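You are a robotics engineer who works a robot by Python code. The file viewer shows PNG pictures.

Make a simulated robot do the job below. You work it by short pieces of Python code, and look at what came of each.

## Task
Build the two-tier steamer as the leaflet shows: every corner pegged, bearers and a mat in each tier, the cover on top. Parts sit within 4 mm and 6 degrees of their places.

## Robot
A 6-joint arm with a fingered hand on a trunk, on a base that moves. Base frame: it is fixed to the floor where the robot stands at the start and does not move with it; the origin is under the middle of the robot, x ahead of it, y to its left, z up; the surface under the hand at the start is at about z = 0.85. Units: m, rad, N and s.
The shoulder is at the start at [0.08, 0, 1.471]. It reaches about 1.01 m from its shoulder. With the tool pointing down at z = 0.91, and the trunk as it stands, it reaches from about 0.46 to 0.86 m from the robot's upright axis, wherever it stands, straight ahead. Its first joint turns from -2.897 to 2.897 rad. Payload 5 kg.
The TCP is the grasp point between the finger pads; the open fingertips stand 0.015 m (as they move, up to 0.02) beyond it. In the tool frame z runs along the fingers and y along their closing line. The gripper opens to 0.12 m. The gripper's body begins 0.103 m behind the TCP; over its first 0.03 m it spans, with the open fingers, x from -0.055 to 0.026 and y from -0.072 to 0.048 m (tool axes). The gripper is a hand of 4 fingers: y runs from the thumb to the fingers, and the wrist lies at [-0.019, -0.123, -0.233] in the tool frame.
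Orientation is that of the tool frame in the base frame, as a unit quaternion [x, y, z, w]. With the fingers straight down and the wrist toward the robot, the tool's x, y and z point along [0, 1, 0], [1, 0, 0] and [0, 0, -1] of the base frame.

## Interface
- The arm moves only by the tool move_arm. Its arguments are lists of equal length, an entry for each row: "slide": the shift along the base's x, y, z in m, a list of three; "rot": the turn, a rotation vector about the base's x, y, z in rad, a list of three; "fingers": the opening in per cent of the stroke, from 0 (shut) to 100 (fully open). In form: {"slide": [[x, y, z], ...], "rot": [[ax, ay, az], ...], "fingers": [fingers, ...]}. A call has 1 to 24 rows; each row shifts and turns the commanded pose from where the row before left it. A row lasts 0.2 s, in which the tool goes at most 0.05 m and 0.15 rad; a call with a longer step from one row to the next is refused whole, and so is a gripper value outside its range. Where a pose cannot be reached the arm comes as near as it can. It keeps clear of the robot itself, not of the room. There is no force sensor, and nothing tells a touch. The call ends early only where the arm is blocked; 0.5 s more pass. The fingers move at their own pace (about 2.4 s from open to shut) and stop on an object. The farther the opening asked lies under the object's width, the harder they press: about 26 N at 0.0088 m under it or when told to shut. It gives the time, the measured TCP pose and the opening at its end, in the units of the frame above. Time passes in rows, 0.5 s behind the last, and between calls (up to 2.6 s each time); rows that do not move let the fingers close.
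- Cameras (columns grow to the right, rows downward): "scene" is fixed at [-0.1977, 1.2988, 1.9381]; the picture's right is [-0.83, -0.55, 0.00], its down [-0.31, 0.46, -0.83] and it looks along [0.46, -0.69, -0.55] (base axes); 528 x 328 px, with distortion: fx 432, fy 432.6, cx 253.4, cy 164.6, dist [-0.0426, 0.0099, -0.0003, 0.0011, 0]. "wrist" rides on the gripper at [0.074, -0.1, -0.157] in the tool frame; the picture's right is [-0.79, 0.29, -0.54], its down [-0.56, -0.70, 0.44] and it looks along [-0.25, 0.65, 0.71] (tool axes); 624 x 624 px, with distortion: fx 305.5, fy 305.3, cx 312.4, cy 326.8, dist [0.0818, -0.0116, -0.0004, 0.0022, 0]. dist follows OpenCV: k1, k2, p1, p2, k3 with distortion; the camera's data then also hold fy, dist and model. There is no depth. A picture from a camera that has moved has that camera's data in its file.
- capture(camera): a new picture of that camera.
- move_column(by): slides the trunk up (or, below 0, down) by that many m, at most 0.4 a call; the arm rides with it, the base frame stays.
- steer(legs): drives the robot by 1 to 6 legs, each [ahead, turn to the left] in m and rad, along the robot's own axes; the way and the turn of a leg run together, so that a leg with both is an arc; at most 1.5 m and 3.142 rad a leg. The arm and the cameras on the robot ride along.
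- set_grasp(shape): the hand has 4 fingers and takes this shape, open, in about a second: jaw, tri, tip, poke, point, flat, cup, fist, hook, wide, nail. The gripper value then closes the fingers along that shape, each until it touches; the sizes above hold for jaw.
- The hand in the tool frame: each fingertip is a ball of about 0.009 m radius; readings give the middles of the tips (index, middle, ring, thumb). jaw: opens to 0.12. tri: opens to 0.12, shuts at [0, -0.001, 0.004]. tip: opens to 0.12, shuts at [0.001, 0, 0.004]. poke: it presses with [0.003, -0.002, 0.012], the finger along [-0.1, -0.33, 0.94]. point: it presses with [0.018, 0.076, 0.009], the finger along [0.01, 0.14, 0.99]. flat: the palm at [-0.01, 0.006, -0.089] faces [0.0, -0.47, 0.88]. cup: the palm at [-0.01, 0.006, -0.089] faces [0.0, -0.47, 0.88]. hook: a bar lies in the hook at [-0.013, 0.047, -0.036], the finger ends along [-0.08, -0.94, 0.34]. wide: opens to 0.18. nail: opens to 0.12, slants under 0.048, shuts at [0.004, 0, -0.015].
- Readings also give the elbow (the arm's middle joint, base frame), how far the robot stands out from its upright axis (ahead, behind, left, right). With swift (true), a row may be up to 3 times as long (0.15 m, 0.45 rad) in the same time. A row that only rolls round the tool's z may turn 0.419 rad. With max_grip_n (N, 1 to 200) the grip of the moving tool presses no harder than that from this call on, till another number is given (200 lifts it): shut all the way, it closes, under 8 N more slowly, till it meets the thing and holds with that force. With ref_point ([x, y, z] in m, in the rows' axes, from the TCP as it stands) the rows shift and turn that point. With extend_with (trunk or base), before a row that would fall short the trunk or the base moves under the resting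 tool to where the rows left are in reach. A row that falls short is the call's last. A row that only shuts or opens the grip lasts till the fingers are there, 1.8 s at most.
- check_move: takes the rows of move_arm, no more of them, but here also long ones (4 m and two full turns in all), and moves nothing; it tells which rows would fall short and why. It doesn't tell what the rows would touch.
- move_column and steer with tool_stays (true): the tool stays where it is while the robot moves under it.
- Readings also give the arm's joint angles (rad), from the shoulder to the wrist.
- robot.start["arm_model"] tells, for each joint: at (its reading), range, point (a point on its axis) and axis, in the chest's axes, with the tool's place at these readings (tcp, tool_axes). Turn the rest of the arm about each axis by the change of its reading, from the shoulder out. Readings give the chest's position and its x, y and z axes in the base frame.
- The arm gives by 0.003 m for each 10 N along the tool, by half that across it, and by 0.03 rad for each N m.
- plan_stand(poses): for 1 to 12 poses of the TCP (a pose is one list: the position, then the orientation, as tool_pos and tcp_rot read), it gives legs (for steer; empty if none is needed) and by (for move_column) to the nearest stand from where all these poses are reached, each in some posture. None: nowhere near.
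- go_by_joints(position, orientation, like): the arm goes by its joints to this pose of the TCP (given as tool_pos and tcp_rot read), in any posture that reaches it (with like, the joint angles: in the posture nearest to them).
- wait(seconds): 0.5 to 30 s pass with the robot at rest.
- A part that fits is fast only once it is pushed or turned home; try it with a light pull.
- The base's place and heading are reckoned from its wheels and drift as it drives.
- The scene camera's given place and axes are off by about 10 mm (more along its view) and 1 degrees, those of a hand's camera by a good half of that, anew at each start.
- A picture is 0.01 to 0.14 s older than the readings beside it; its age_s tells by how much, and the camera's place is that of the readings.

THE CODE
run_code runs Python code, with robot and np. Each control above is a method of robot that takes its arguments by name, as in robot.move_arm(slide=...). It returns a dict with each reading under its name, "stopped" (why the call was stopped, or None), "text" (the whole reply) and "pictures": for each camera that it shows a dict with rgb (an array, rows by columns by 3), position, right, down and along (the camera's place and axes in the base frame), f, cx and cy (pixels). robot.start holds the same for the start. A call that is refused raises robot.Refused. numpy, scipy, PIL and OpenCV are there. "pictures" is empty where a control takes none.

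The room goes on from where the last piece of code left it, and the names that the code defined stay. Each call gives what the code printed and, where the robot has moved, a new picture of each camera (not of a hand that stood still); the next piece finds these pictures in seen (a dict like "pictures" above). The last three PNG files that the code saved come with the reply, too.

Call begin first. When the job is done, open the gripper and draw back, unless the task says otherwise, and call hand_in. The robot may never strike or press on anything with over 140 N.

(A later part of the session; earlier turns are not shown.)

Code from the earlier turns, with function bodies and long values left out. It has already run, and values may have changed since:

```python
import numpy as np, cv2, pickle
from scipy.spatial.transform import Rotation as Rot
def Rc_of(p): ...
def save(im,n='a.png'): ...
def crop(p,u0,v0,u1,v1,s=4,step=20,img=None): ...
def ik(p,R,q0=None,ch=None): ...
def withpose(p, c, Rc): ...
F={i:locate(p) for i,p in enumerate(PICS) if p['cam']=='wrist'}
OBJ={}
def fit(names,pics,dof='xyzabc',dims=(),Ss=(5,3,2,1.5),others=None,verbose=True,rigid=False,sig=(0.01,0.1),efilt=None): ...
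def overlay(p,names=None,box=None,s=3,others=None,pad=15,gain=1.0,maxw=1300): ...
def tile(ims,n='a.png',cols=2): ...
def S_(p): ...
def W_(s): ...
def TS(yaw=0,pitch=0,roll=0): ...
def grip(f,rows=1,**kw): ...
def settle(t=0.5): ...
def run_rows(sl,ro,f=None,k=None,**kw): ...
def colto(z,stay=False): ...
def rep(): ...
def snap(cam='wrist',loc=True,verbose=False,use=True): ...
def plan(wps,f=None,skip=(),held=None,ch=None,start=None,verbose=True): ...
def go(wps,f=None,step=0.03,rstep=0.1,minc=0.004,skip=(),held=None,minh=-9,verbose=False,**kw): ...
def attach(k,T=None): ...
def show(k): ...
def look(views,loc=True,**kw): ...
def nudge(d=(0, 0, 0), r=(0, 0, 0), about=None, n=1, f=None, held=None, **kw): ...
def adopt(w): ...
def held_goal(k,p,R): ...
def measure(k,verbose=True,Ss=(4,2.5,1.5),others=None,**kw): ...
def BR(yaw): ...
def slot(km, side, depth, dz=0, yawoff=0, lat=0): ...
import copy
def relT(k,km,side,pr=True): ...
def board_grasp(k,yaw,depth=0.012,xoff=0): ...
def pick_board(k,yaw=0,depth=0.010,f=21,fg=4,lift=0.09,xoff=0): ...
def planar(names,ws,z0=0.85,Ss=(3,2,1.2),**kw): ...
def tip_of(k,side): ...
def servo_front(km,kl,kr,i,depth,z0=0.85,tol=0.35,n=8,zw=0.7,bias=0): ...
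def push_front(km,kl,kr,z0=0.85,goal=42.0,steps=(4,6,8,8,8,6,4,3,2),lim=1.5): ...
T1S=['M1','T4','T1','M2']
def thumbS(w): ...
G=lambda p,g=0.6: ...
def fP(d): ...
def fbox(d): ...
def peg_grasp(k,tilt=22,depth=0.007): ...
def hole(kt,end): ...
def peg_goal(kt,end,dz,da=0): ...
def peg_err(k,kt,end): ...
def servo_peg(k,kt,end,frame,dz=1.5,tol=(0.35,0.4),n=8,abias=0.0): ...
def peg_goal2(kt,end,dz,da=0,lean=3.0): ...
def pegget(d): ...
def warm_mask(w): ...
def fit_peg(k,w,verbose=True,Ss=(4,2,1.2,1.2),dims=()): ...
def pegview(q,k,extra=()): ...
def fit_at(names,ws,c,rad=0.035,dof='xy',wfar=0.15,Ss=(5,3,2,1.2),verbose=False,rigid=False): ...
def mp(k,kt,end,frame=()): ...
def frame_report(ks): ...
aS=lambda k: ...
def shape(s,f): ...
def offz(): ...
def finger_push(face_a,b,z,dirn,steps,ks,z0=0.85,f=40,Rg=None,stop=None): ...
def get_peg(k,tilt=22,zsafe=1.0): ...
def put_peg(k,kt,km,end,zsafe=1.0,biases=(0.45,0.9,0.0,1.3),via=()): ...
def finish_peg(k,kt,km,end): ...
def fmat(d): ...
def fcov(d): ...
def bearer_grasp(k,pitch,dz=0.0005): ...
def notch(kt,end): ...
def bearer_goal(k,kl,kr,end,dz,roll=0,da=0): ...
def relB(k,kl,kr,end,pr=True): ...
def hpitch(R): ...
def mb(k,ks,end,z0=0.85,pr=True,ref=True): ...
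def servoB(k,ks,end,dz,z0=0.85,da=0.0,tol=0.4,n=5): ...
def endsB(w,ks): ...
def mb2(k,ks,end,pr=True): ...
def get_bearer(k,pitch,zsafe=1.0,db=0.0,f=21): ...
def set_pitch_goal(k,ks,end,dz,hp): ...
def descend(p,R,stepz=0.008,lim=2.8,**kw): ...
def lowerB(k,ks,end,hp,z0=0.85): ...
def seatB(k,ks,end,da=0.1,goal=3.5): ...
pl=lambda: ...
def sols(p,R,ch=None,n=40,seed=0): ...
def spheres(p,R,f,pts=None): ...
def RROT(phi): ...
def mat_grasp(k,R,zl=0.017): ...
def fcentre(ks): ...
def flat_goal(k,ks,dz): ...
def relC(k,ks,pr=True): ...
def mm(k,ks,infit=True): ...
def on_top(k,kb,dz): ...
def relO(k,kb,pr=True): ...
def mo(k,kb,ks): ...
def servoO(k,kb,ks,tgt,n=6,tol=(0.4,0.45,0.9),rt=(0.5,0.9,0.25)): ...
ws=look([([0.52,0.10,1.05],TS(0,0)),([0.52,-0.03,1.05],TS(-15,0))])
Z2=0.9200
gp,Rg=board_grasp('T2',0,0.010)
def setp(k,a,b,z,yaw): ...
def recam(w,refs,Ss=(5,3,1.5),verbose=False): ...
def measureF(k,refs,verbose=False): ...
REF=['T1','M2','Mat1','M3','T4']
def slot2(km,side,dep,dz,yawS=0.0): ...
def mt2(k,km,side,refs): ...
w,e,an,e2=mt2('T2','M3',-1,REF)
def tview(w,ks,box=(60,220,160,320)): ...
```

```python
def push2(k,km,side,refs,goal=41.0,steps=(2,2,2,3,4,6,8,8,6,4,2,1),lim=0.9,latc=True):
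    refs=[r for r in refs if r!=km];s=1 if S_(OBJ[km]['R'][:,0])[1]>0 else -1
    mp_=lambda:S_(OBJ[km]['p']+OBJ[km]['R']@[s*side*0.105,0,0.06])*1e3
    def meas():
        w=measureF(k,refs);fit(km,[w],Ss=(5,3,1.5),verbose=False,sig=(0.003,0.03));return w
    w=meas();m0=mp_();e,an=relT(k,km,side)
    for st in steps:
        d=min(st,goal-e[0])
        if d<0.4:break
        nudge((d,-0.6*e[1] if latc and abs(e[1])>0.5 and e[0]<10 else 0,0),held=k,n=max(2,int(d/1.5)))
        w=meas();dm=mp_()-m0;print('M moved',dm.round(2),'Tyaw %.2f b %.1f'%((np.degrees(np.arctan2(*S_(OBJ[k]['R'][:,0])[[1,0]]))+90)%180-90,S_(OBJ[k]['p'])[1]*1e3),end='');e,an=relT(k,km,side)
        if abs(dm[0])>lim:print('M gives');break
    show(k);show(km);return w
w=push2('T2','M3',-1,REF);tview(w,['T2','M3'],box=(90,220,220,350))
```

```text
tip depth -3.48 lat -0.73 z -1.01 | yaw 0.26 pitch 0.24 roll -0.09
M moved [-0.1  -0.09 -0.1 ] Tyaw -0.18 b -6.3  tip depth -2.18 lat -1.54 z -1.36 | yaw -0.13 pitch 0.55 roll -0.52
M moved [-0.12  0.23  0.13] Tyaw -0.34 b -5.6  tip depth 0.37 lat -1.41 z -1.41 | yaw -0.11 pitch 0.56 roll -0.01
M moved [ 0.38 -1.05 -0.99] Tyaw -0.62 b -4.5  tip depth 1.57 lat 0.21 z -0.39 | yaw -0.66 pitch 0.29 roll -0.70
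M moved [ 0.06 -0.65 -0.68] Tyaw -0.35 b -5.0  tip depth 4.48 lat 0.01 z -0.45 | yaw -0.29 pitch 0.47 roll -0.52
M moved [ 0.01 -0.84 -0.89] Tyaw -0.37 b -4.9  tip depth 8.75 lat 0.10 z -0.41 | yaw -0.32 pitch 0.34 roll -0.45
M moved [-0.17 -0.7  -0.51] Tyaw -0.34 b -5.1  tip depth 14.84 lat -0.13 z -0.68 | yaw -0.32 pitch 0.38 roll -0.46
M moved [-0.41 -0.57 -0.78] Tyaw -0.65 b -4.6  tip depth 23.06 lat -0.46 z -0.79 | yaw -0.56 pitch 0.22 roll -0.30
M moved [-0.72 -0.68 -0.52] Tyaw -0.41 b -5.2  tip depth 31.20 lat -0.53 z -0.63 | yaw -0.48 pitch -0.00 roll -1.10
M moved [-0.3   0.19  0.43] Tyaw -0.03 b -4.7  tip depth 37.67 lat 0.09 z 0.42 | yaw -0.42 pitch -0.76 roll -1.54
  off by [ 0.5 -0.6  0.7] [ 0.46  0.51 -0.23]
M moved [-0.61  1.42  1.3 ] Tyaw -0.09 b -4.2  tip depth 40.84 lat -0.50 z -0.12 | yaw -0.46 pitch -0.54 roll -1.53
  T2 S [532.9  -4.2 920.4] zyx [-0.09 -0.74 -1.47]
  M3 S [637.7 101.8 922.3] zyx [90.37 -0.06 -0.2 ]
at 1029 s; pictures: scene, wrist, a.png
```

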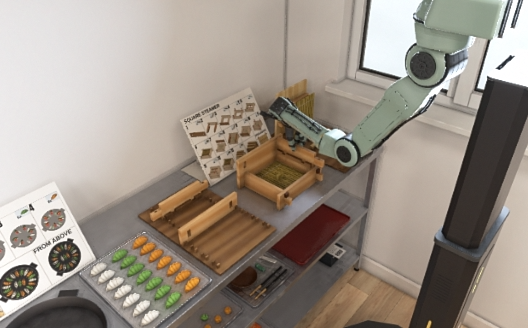

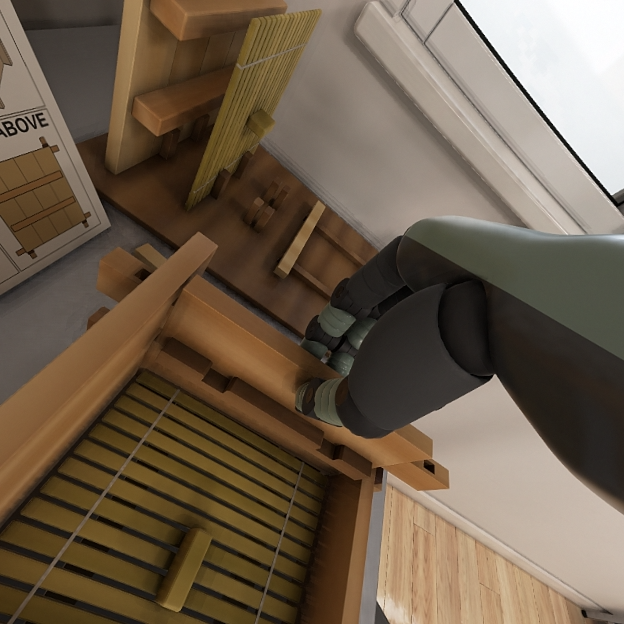

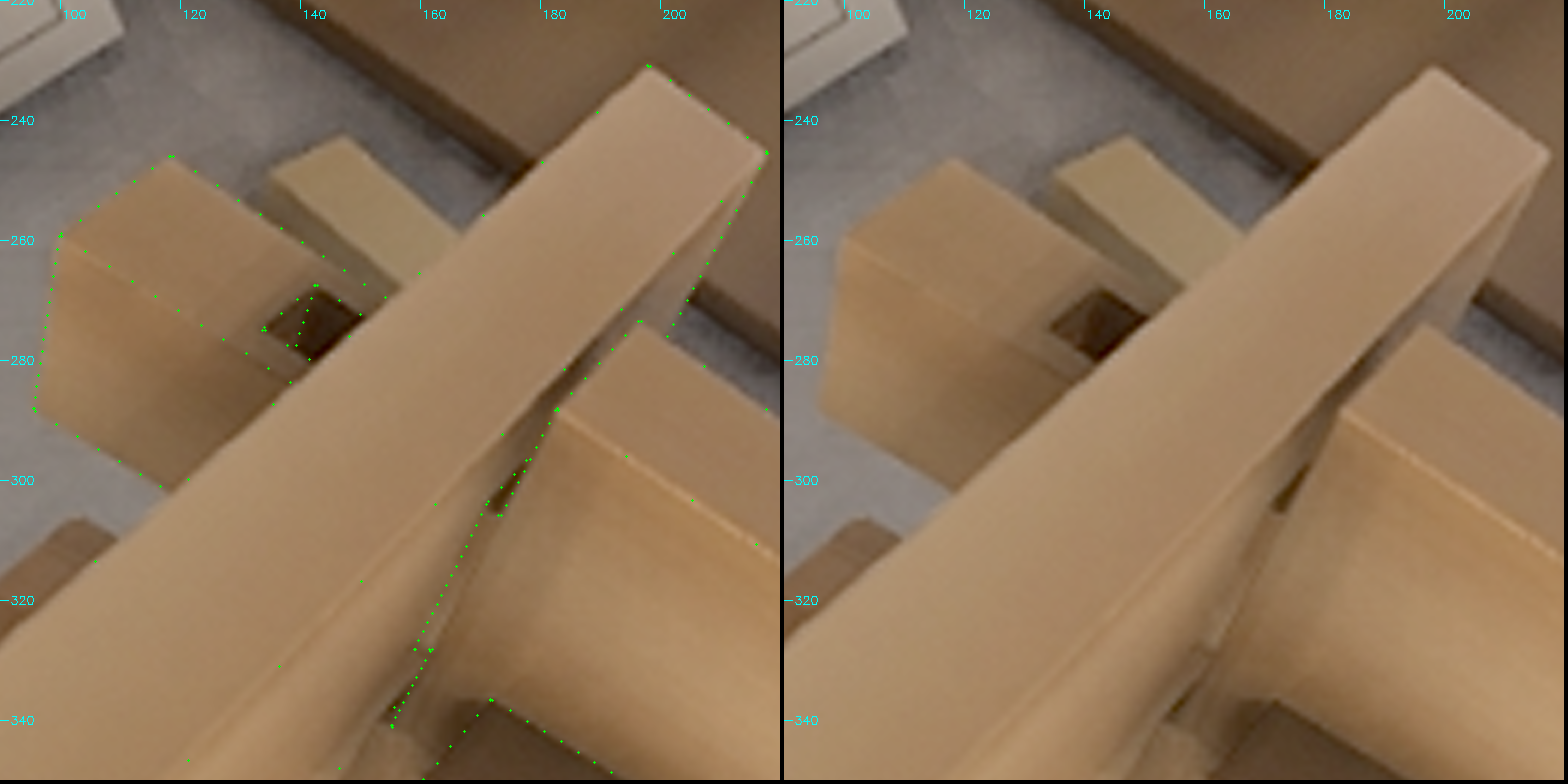

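```python
nudge((1.3,0,0),held='T2',n=2);settle();w=snap();tview(w,['T2','M3'],box=(90,220,220,350))
run_rows(np.zeros((7,3)),np.zeros((7,3)),[7,10,13,16,20,25,30],k=0);grip(30,2);nudge((0,0,35),n=5)
setp('M3',640.7,99.5,920,89.83);setp('T2',535.7,-5.3,920,-0.2)
go([(W_([0.52,-0.02,1.06]),TS(-45))])
VU=[([0.54,-0.03,1.06],TS(-35)),([0.47,0.02,1.06],TS(-10,5)),([0.50,0.14,1.06],TS(0,0))]
ws=look(VU);print([q['nL'] for q in ws]);planar(['M3','T2'],ws,Z2,Ss=(5,3,2,1.2));relT('T2','M3',-1);fit(['T1','T4','M2'],ws,dof='xyc',Ss=(3,2,1.2))
tile([overlay(q,['M3','T2']+T1S,s=1.5,gain=1.3) for q in ws],'b.png')
```

```text
off by [ 0.6 -0.8  1.6] [ 0.73  0.54 -0.25]
  off by [ 0.6 -0.8  1.5] [ 0.72  0.54 -0.25]
  off by [ 0.6 -0.8  1.5] [ 0.72  0.54 -0.25]
  off by [ 0.3 -0.3  0.9] [ 0.72  0.5  -0.21]
  off by [ 0.7 -1.1  0.9] [ 0.24  0.87 -0.12]
  off by [-0.  -0.3  0. ] [ 0.25  0.75 -0.14]
  off by [ 0.7 -1.1 -0.3] [-0.23  0.66 -0.1 ]
  off by [-0.3 -0.3  0.9] [-0.65  0.61  0.06]
[112, 148, 93]
fit n 1124 med 0.155 inl 0.93 sd [0.11 0.09 0.07]
  M3 S [640.8  99.8 920. ] zyx [89.85  0.    0.  ]
  T2 S [535.   -4.3 920. ] zyx [-0.63  0.    0.  ]
  tip depth 41.15 lat -0.53 z 0.00 | yaw -0.48 pitch 0.00 roll 0.00
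fit n 675 med 0.115 inl 0.97 sd [0.1  0.18 0.1 ]
  T1 S [535.3  -5.6 850. ] zyx [0.01 0.   0.  ]
  T4 S [535.6 204.8 850. ] zyx [179.85   0.     0.  ]
  M2 S [430.2  99.8 850. ] zyx [89.9  0.   0. ]
at 1042 s; pictures: scene, wrist, a.png, b.png
```

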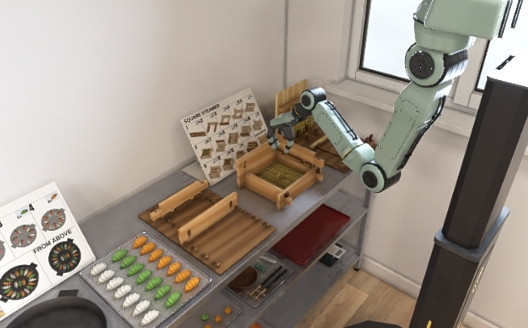

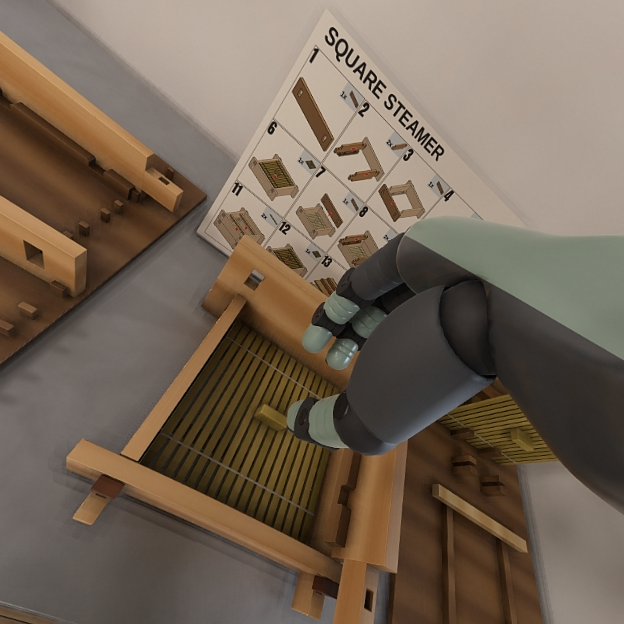

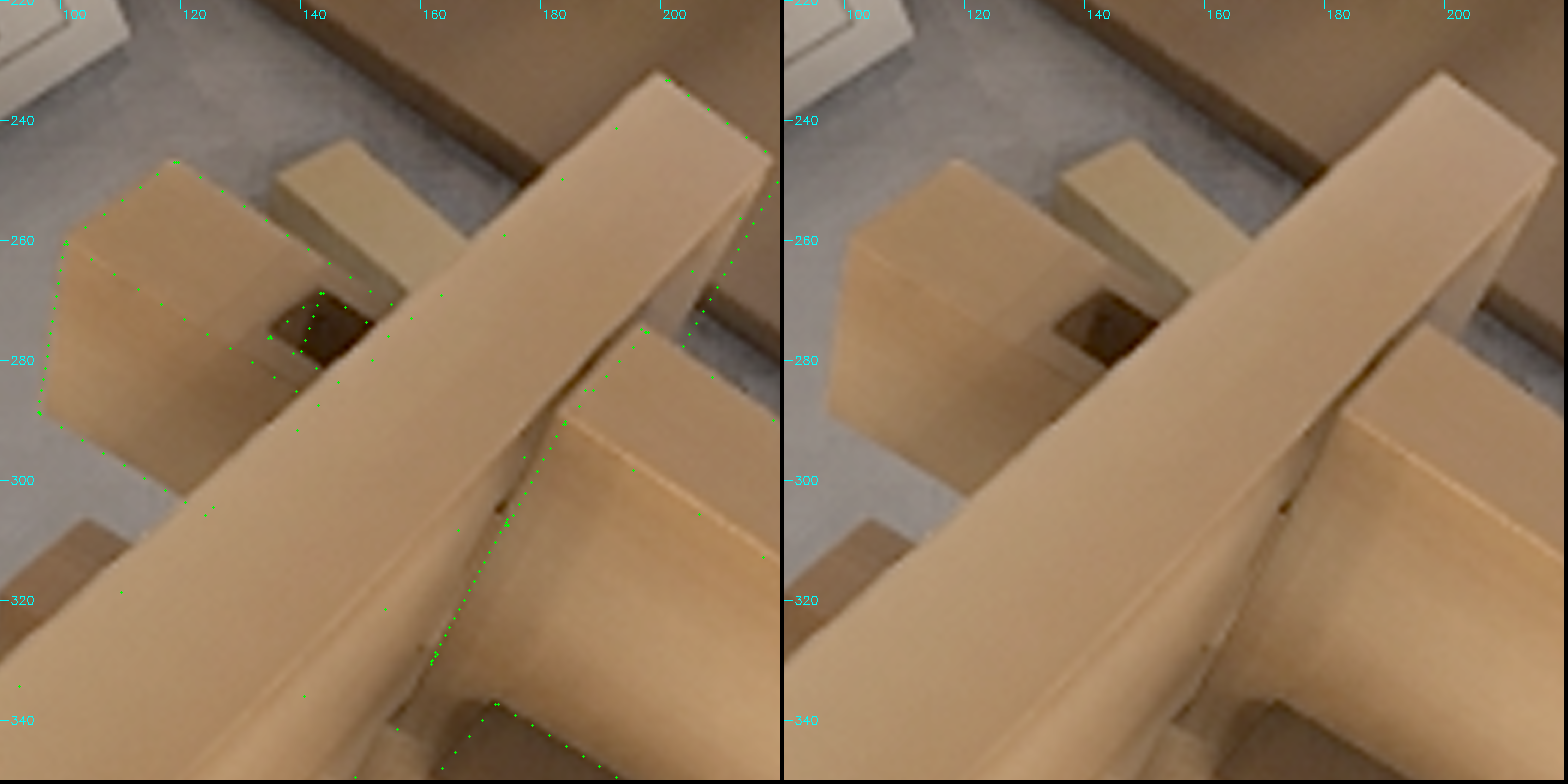

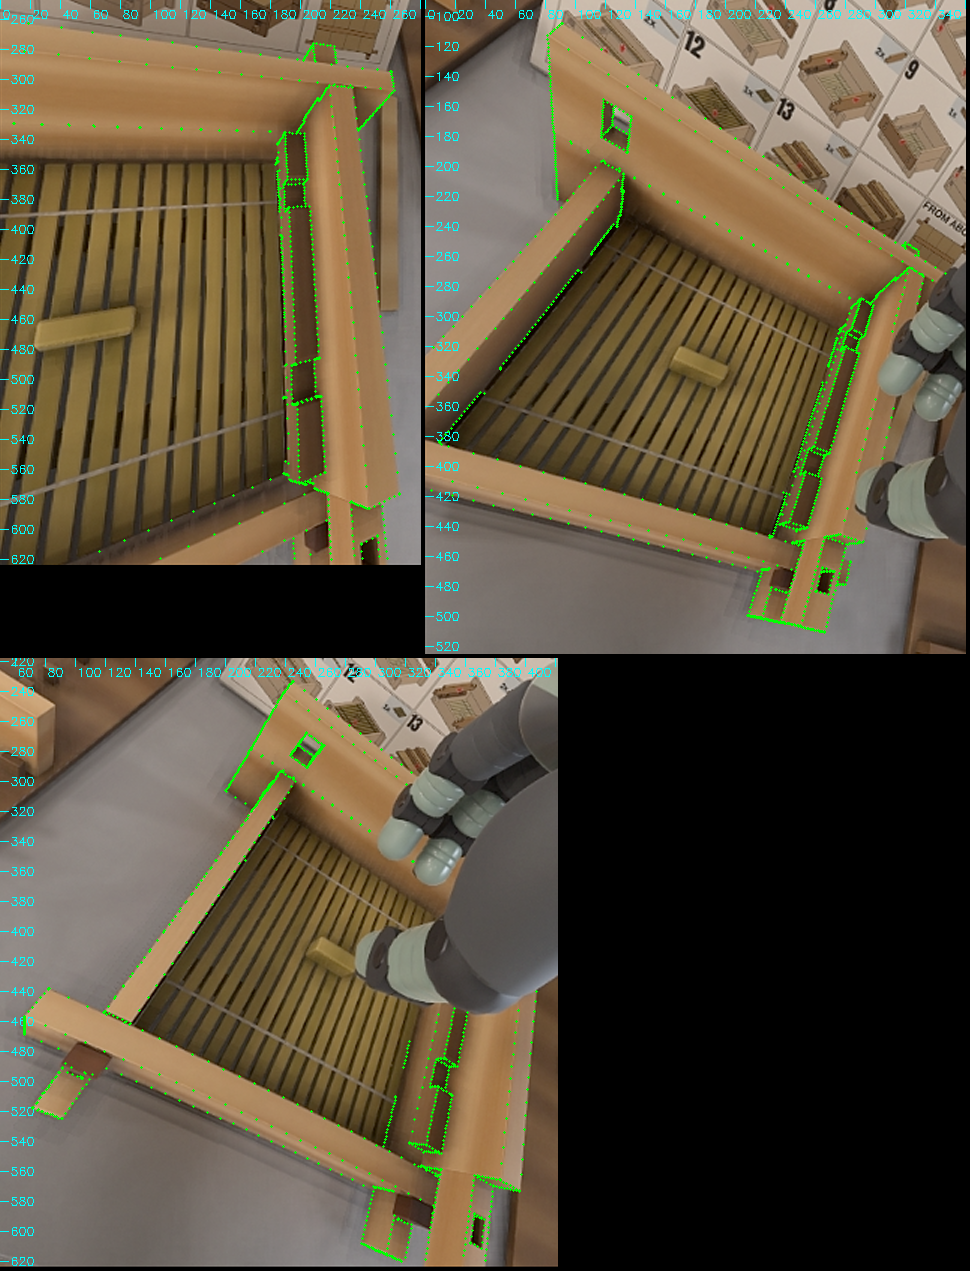

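```python
go([(W_([0.52,0.30,1.07]),TS(0)),(W_([0.58,0.45,1.05]),TS(0))]);colto(1.42,stay=True)
gp,Rg=board_grasp('T3',0,0.010);print(ik(gp,Rg))
w=pick_board('T3',lift=0.10)
go([(W_([0.52,0.44,1.025]),None)],held='T3',verbose=True,minh=0.01);colto(1.555,stay=True)
wps=[(W_([0.478,0.40,1.02]),None),(W_([0.478,0.21,1.005]),None),(W_([0.478,0.205,1.0]),TS(45)),(W_([0.478,0.205,0.997]),TS(90))]
plan(wps,held='T3')
```

```text
(array([-0.4028,  0.8614,  0.736 , -0.2749, -1.0064,  0.4683]), np.float64(0.7011363779580712))
fit n 358 med 0.121 inl 0.96 sd [0.06 0.09 0.04]
  T3 S [723.1 478.6 860. ] zyx [89.99  0.    0.  ]
fit n 350 med 0.187 inl 0.9 sd [0.08 0.09 0.05]
  T3 S [722.5 477.8 860. ] zyx [89.99  0.    0.  ]
tips in T3 [array([ 11. , -13.1,  59.1]), array([-12. , -13.9,  59.4]), array([-34. ,   5.5, 141.8]), array([ 0.3, 14.3, 60.5])]
fit n 369 med 0.153 inl 0.96 sd [0.15 0.08 0.21 0.12 0.22 0.08]
  T3 S [721.4 478.2 885.5] zyx [89.43 -0.29  1.55]
  nL 37 in-hand change [ 0.3 -1.6 -0.5] [1.54 0.31 0.5 ]
fit n 370 med 0.154 inl 0.95 sd [0.15 0.08 0.21 0.12 0.21 0.07]
  T3 S [721.7 478.1 960.5] zyx [89.41 -0.3   1.47]
  nL 85 in-hand change [ 0.   0.1 -0. ] [-0.08  0.01  0.01]
  plan [ 520.  440. 1025.] marg 0.31 dq 0.12 clear 81 ('M4', 9) held 32 M4
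  plan [ 478.  400. 1020.] marg 0.62 dq 0.06 clear 90 ('M4', 0) held 54 M4
  plan [ 478.  210. 1005.] marg 0.63 dq 0.05 clear 72 ('T4', 9) held 23 T4
  plan [ 478.  205. 1000.] marg 0.48 dq 0.10 clear 67 ('T4', 9) held 18 T4
  plan [478. 205. 997.] marg 0.13 dq 0.07 clear 64 ('T4', 9) held 15 T4
at 1063 s; pictures: scene, wrist
```

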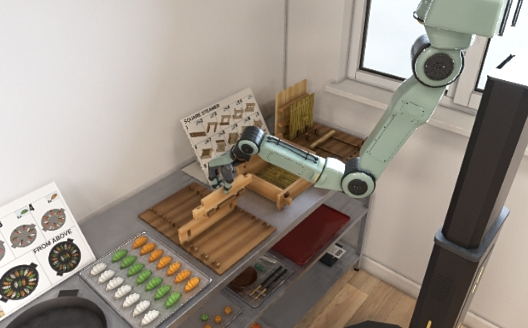

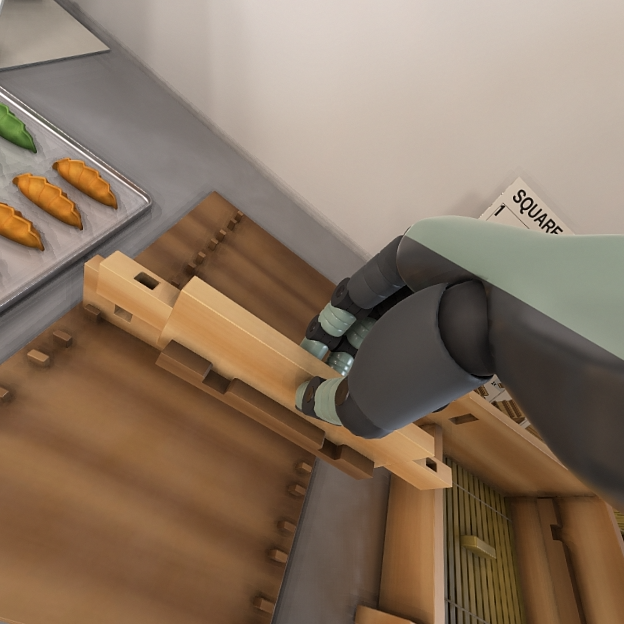

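```python
go(wps,held='T3',minh=0.008,rstep=0.07);settle();rep()
REF=['T4','M2','Mat1','M3','T2','T1']
w=measureF('T3',REF,True);print(w['nL']);show('T3');relT('T3','M3',1)
for dz,dep in ((0.008,-0.010),(0.003,-0.007)):
    go([held_goal('T3',*slot2('M3',1,dep,dz,-0.4))],held='T3',step=0.006,k=0);w=measureF('T3',REF,True);show('T3');relT('T3','M3',1)
save(overlay(w,['T3','M3','T4','M2','Mat1'],s=2,gain=1.3))
```

```text
t 1071.2 S [478.4 205.3 997.1] rv [ 0.05  0.08 90.22] w 0.0102 q [ 0.211  0.403  1.386  0.663 -1.88  -1.616] cz 1.5543 stop None
  recam [-0.82 -0.12  0.16] [ 0.11 -0.06 -0.02] n 304 med 0.15
17
  T3 S [477.8 205.  933.5] zyx [179.65   0.37   0.48]
  tip depth -16.82 lat -0.43 z 14.40 | yaw -0.20 pitch -0.37 roll -0.48
  recam [-0.29 -0.56  0.01] [ 0.21 -0.01  0.11] n 311 med 0.17
  T3 S [484.6 205.2 927.8] zyx [179.69   0.     0.03]
  tip depth -9.73 lat -0.44 z 7.84 | yaw -0.16 pitch -0.00 roll -0.03
  recam [-0.2  -0.56  0.04] [0.23 0.07 0.15] n 295 med 0.17
  T3 S [487.1 205.6 923.4] zyx [178.54   0.2    0.12]
  tip depth -7.38 lat -2.79 z 3.86 | yaw -1.31 pitch -0.20 roll -0.12
at 1074 s; pictures: scene, wrist, a.png
```

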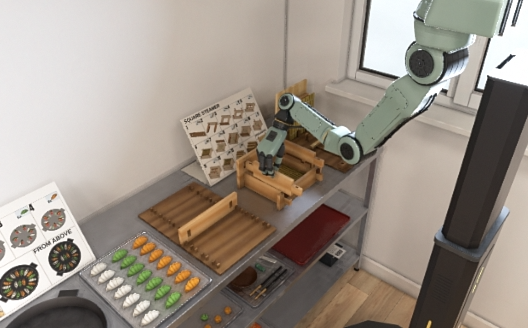

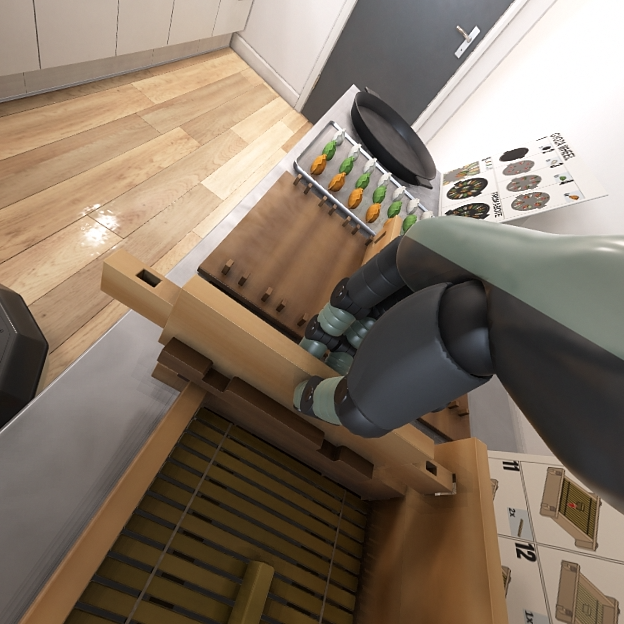

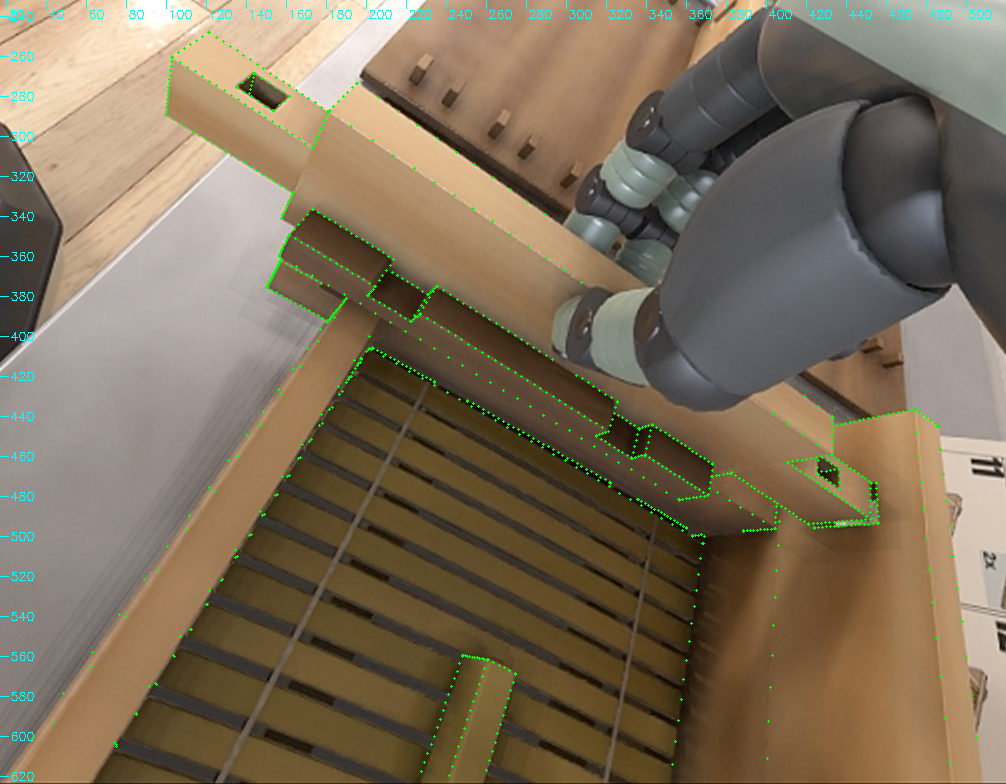

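```python
for i in range(5):
    e,an=relT('T3','M3',1,pr=False)
    if abs(e[1])<0.8 and abs(an[0]+0.2)<0.45 and e[2]<2.6:break
    dy=-(an[0]+0.2)*0.6 if abs(an[0]+0.2)>0.3 else 0
    nudge((0,-0.7*(e[1]+dy*2.44/0.6) if abs(e[1]+dy*2.44/0.6)>0.5 else 0,min(0,1.5-e[2])),(0,0,dy),about=OBJ['T3']['p'],held='T3',n=2);w,e,an,e2=mt2('T3','M3',1,REF)
nudge((1,0,-(OBJ['T3']['p'][2]*1e3-920)-0.3),held='T3',n=2);w,e,an,e2=mt2('T3','M3',1,REF)
tview(w,['T3','M3'],box=(390,420,500,520))
```

```text
M d [0.09 0.04] T z 0.87 offz [ 0.1 -0.3  0.4]  tip depth -7.18 lat -1.55 z 1.23 | yaw -0.86 pitch -0.15 roll -0.14
        on plane:  tip depth -6.81 lat -0.93 z 0.00 | yaw -1.12 pitch 0.00 roll 0.00
M d [0.08 0.04] T z 0.85 offz [ 0.1 -0.2  0.4]  tip depth -6.80 lat -0.58 z 1.69 | yaw -0.47 pitch -0.34 roll -0.06
        on plane:  tip depth -6.42 lat 0.36 z 0.00 | yaw -0.57 pitch 0.00 roll 0.00
M d [0.1  0.04] T z 0.11 offz [-0.2  0.6 -0.3]  tip depth -6.86 lat -0.52 z 0.05 | yaw -0.44 pitch 0.02 roll 0.04
        on plane:  tip depth -6.87 lat -0.50 z 0.00 | yaw -0.76 pitch 0.00 roll 0.00
at 1078 s; pictures: scene, wrist, a.png
```

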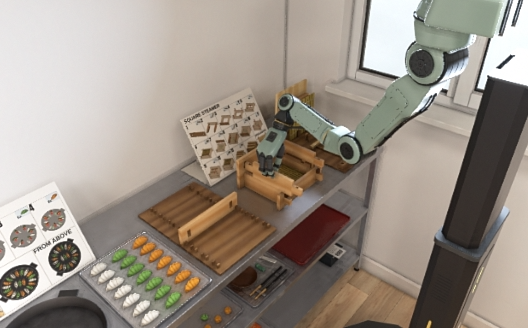

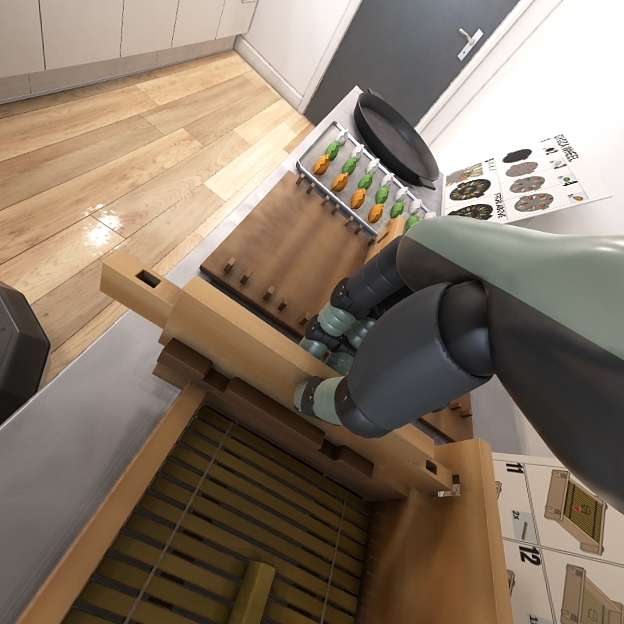

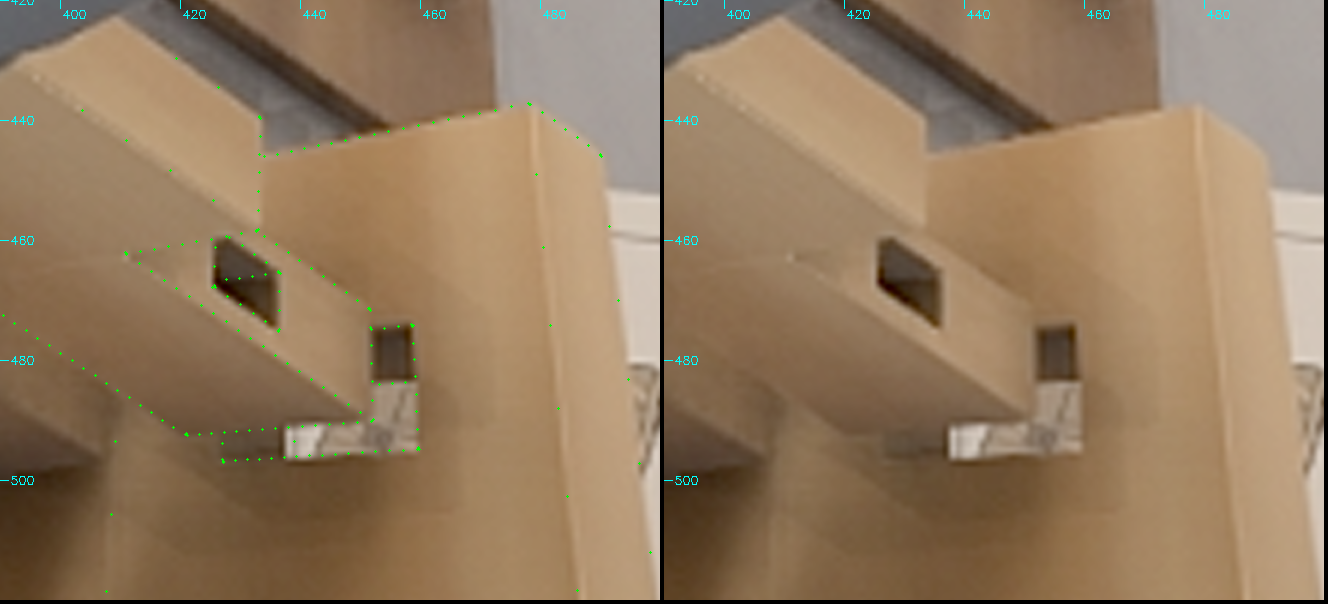

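```python
def servoT(k,km,side,refs,depth=-1.5,tol=0.3,n=7):
    for it in range(n):
        w,e,an,e2=mt2(k,km,side,refs);lat=0.5*(e[1]+e2[1])
        if abs(lat)<tol and abs(e[0]-depth)<1.0:return True,w
        nudge((np.clip(depth-e[0],-3,3) if abs(e[0]-depth)>0.6 else 0,-lat*0.9 if abs(lat)>tol*0.7 else 0,0),held=k,n=2)
    return False,w
ok,w=servoT('T3','M3',1,REF);print(ok);tview(w,['T3','M3'],box=(410,450,480,510))
```

```text
M d [0.13 0.04] T z 0.08 offz [-0.2  0.5 -0.3]  tip depth -6.87 lat -0.54 z 0.10 | yaw -0.47 pitch -0.01 roll 0.03
        on plane:  tip depth -6.85 lat -0.45 z 0.00 | yaw -0.81 pitch 0.00 roll 0.00
M d [0.08 0.02] T z 0.24 offz [-0.5  0.2  0.1]  tip depth -3.14 lat 0.61 z -0.07 | yaw -0.35 pitch 0.13 roll -0.07
        on plane:  tip depth -3.33 lat 0.50 z 0.00 | yaw -0.66 pitch 0.00 roll 0.00
M d [0.05 0.04] T z 0.21 offz [ 0.2  0.1 -0.2]  tip depth -2.68 lat -0.06 z -0.02 | yaw -0.38 pitch 0.10 roll 0.17
        on plane:  tip depth -2.80 lat -0.14 z 0.00 | yaw -0.72 pitch 0.00 roll 0.00
M d [0.11 0.11] T z 0.06 offz [-0.3  0.5  0.1]  tip depth -0.29 lat 0.64 z 0.05 | yaw 0.01 pitch 0.01 roll -0.26
        on plane:  tip depth -0.46 lat 0.57 z 0.00 | yaw -0.30 pitch 0.00 roll 0.00
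M d [-0.   -0.03] T z 0.29 offz [ 0.3  0.3 -0.2]  tip depth -0.79 lat 0.63 z -0.31 | yaw 0.16 pitch 0.25 roll 0.15
        on plane:  tip depth -1.12 lat 0.35 z 0.00 | yaw -0.19 pitch 0.00 roll 0.00
M d [0.06 0.07] T z 0.02 offz [0.5 1.4 0.3]  tip depth -1.68 lat 0.17 z 0.07 | yaw 0.26 pitch -0.02 roll 0.10
        on plane:  tip depth -1.77 lat 0.10 z 0.00 | yaw 0.02 pitch 0.00 roll 0.00
True
at 1083 s; pictures: scene, wrist, a.png
```

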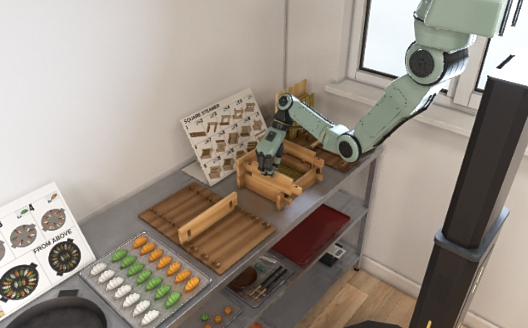

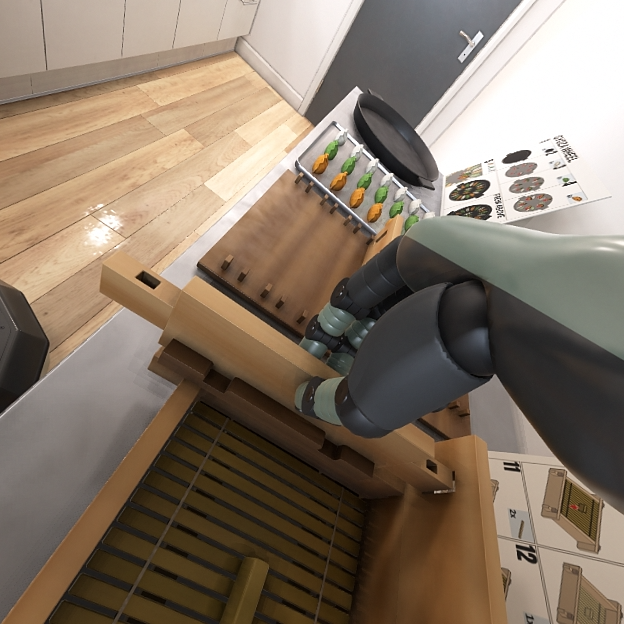

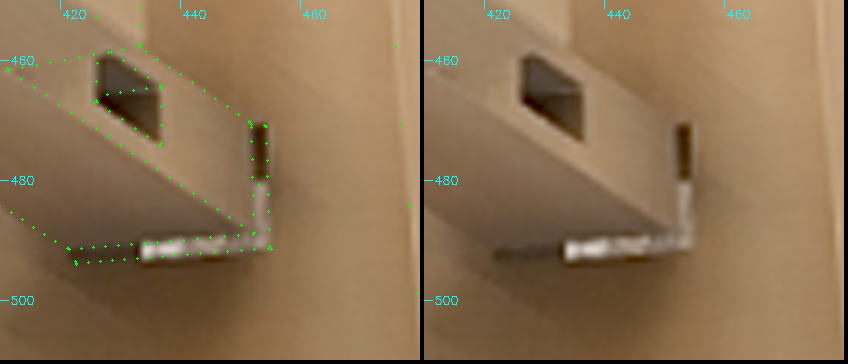

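```python
w=push2('T3','M3',1,REF,goal=41.5,latc=False);tview(w,['T3','M3'],box=(400,420,510,520))
```

```text
tip depth -0.12 lat 1.07 z -1.02 | yaw 0.13 pitch -0.24 roll -0.07
M moved [-0.21  0.02  0.18] Tyaw 0.31 b 204.4  tip depth 1.12 lat 1.43 z -1.25 | yaw 0.23 pitch -0.08 roll -0.37
M moved [-0.38 -0.17  0.01] Tyaw 0.42 b 204.0  tip depth 3.67 lat 1.37 z -0.90 | yaw 0.14 pitch 0.24 roll -0.30
M moved [-0.28 -0.01  0.23] Tyaw 0.55 b 204.1  tip depth 5.20 lat 1.77 z -1.32 | yaw 0.23 pitch 0.09 roll -0.39
M moved [-0.05  0.1   0.18] Tyaw 0.44 b 204.6  tip depth 8.02 lat 1.79 z -1.34 | yaw 0.17 pitch 0.27 roll -0.26
M moved [0.21 0.02 0.41] Tyaw 0.45 b 204.5  tip depth 11.73 lat 1.85 z -1.44 | yaw 0.41 pitch 0.24 roll -0.37
M moved [-0.13 -0.83  2.27] Tyaw 0.42 b 204.1  tip depth 17.24 lat 1.42 z -0.99 | yaw 0.38 pitch 0.19 roll -0.37
  off by [ 1.3  2.3 -1.3] [-1.11  0.75 -0.15]
M moved [ 0.77  0.39 -0.23] Tyaw 0.51 b 204.5  tip depth 25.75 lat 1.85 z -1.39 | yaw 0.68 pitch 0.34 roll -0.24
M moved [0.13 1.   0.  ] Tyaw 0.61 b 204.7  tip depth 32.87 lat 2.06 z -1.60 | yaw 0.61 pitch 0.31 roll -0.30
M moved [ 0.77  0.75 -0.25] Tyaw 0.68 b 203.9  tip depth 39.48 lat 1.52 z -1.40 | yaw 0.95 pitch 0.29 roll -0.19
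M moved [ 0.7   1.39 -0.4 ] Tyaw 0.58 b 204.4  tip depth 41.01 lat 1.27 z -1.32 | yaw 0.67 pitch 0.19 roll -0.29
M moved [ 0.88  1.04 -0.4 ] Tyaw 0.57 b 204.6  tip depth 41.69 lat 1.86 z -1.47 | yaw 0.81 pitch 0.24 roll -0.50
  T3 S [535.5 204.6 920.3] zyx [-179.43    0.08    0.29]
  M3 S [640.2  99.6 921.3] zyx [89.76 -0.22 -0.32]
at 1099 s; pictures: scene, wrist, a.png
```

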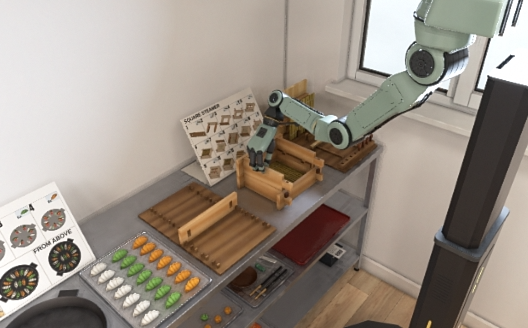

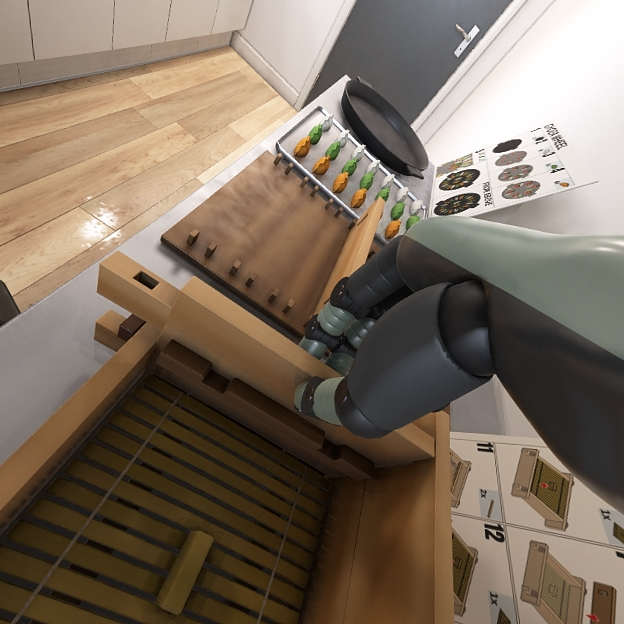

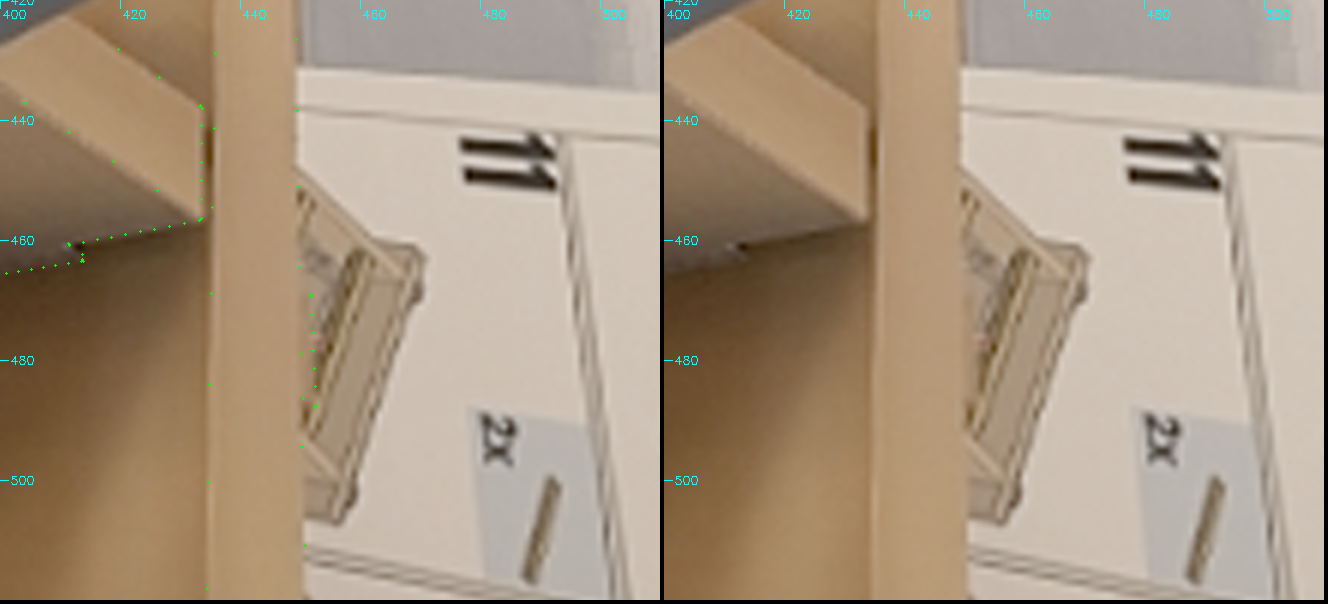

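```python
setp('M3',640.9,99.8,920,89.85)
def tipsF(): 
    a,b=S_(tip_of('T3',1))*1e3,S_(tip_of('T2',-1))*1e3;print('tips',a.round(2),b.round(2),'spacing %.2f'%(a[1]-b[1]));return a,b
w=measureF('T3',REF);a,b=tipsF()
for i in range(5):
    d=210-(a[1]-b[1])
    if abs(d)<0.6:break
    pv=OBJ['T3']['p']+OBJ['T3']['R']@[-0.105,0,0.035]
    nudge((0,0,0),(0,0,-np.clip(d/245*57.3*0.8,-0.6,0.6)),about=pv,held='T3',n=2);w=measureF('T3',REF);a,b=tipsF();show('T3')
run_rows(np.zeros((7,3)),np.zeros((7,3)),[7,10,13,16,20,25,30],k=0);grip(30,2);nudge((0,0,28),n=5);rep()
go([(W_([0.56,0.17,1.04]),TS(45)),(W_([0.52,0.14,1.06]),TS(0))],verbose=True)
VU=[([0.50,0.14,1.06],TS(0,0)),([0.42,0.10,1.05],TS(-10,10)),([0.42,0.0,1.05],TS(-10,10)),([0.54,-0.03,1.06],TS(-35))]
ws=look(VU);print([q['nL'] for q in ws]);planar(['M3','T2','T3'],ws,Z2,Ss=(5,3,2,1.2));relT('T2','M3',-1);relT('T3','M3',1);fit(['T1','T4','M2'],ws,dof='xyc',Ss=(3,2,1.2));tipsF()
tile([overlay(q,['M3','T2','T3']+T1S,s=1.5,gain=1.3) for q in ws],'b.png')
```

```text
tips [395.81 203.55 954.28] [395.28  -2.73 954.5 ] spacing 206.28
tips [395.58 204.82 954.4 ] [395.28  -2.73 954.5 ] spacing 207.54
  T3 S [535.2 205.3 919.7] zyx [-179.69   -0.07    0.49]
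tips [395.6  207.84 955.1 ] [395.28  -2.73 954.5 ] spacing 210.57
  T3 S [535.1 206.8 920. ] zyx [179.64  -0.25   0.25]
t 1106.4 S [ 535.4  206.8 1010.7] rv [ 0.65 -0.14 89.94] w 0.0344 q [ 0.19   0.565  1.154  0.66  -1.815 -1.635] cz 1.5536 stop None
  plan [ 560.  170. 1040.] marg 0.21 dq 0.07 clear 16 ('T3', 6)
  plan [ 520.  140. 1060.] marg 0.47 dq 0.08 clear 41 ('T3', 0)
[92, 127, 107, 114]
fit n 1936 med 0.148 inl 0.96 sd [0.11 0.09 0.07]
  M3 S [641.6 100.3 920. ] zyx [89.44  0.    0.  ]
  T2 S [535.   -4.2 920. ] zyx [-0.57  0.    0.  ]
  T3 S [535.7 206.3 920. ] zyx [179.57   0.     0.  ]
  tip depth 41.13 lat -0.59 z 0.00 | yaw -0.00 pitch 0.00 roll 0.00
  tip depth 39.76 lat 0.26 z 0.00 | yaw 0.13 pitch 0.00 roll 0.00
fit n 635 med 0.116 inl 0.96 sd [0.12 0.16 0.09]
  T1 S [535.5  -5.5 850. ] zyx [0.01 0.   0.  ]
  T4 S [536.  204.6 850. ] zyx [179.82   0.     0.  ]
  M2 S [430.5  99.6 850. ] zyx [89.64  0.    0.  ]
tips [396.01 207.37 954.5 ] [395.32  -2.85 954.5 ] spacing 210.22
at 1117 s; pictures: scene, wrist, b.png
```

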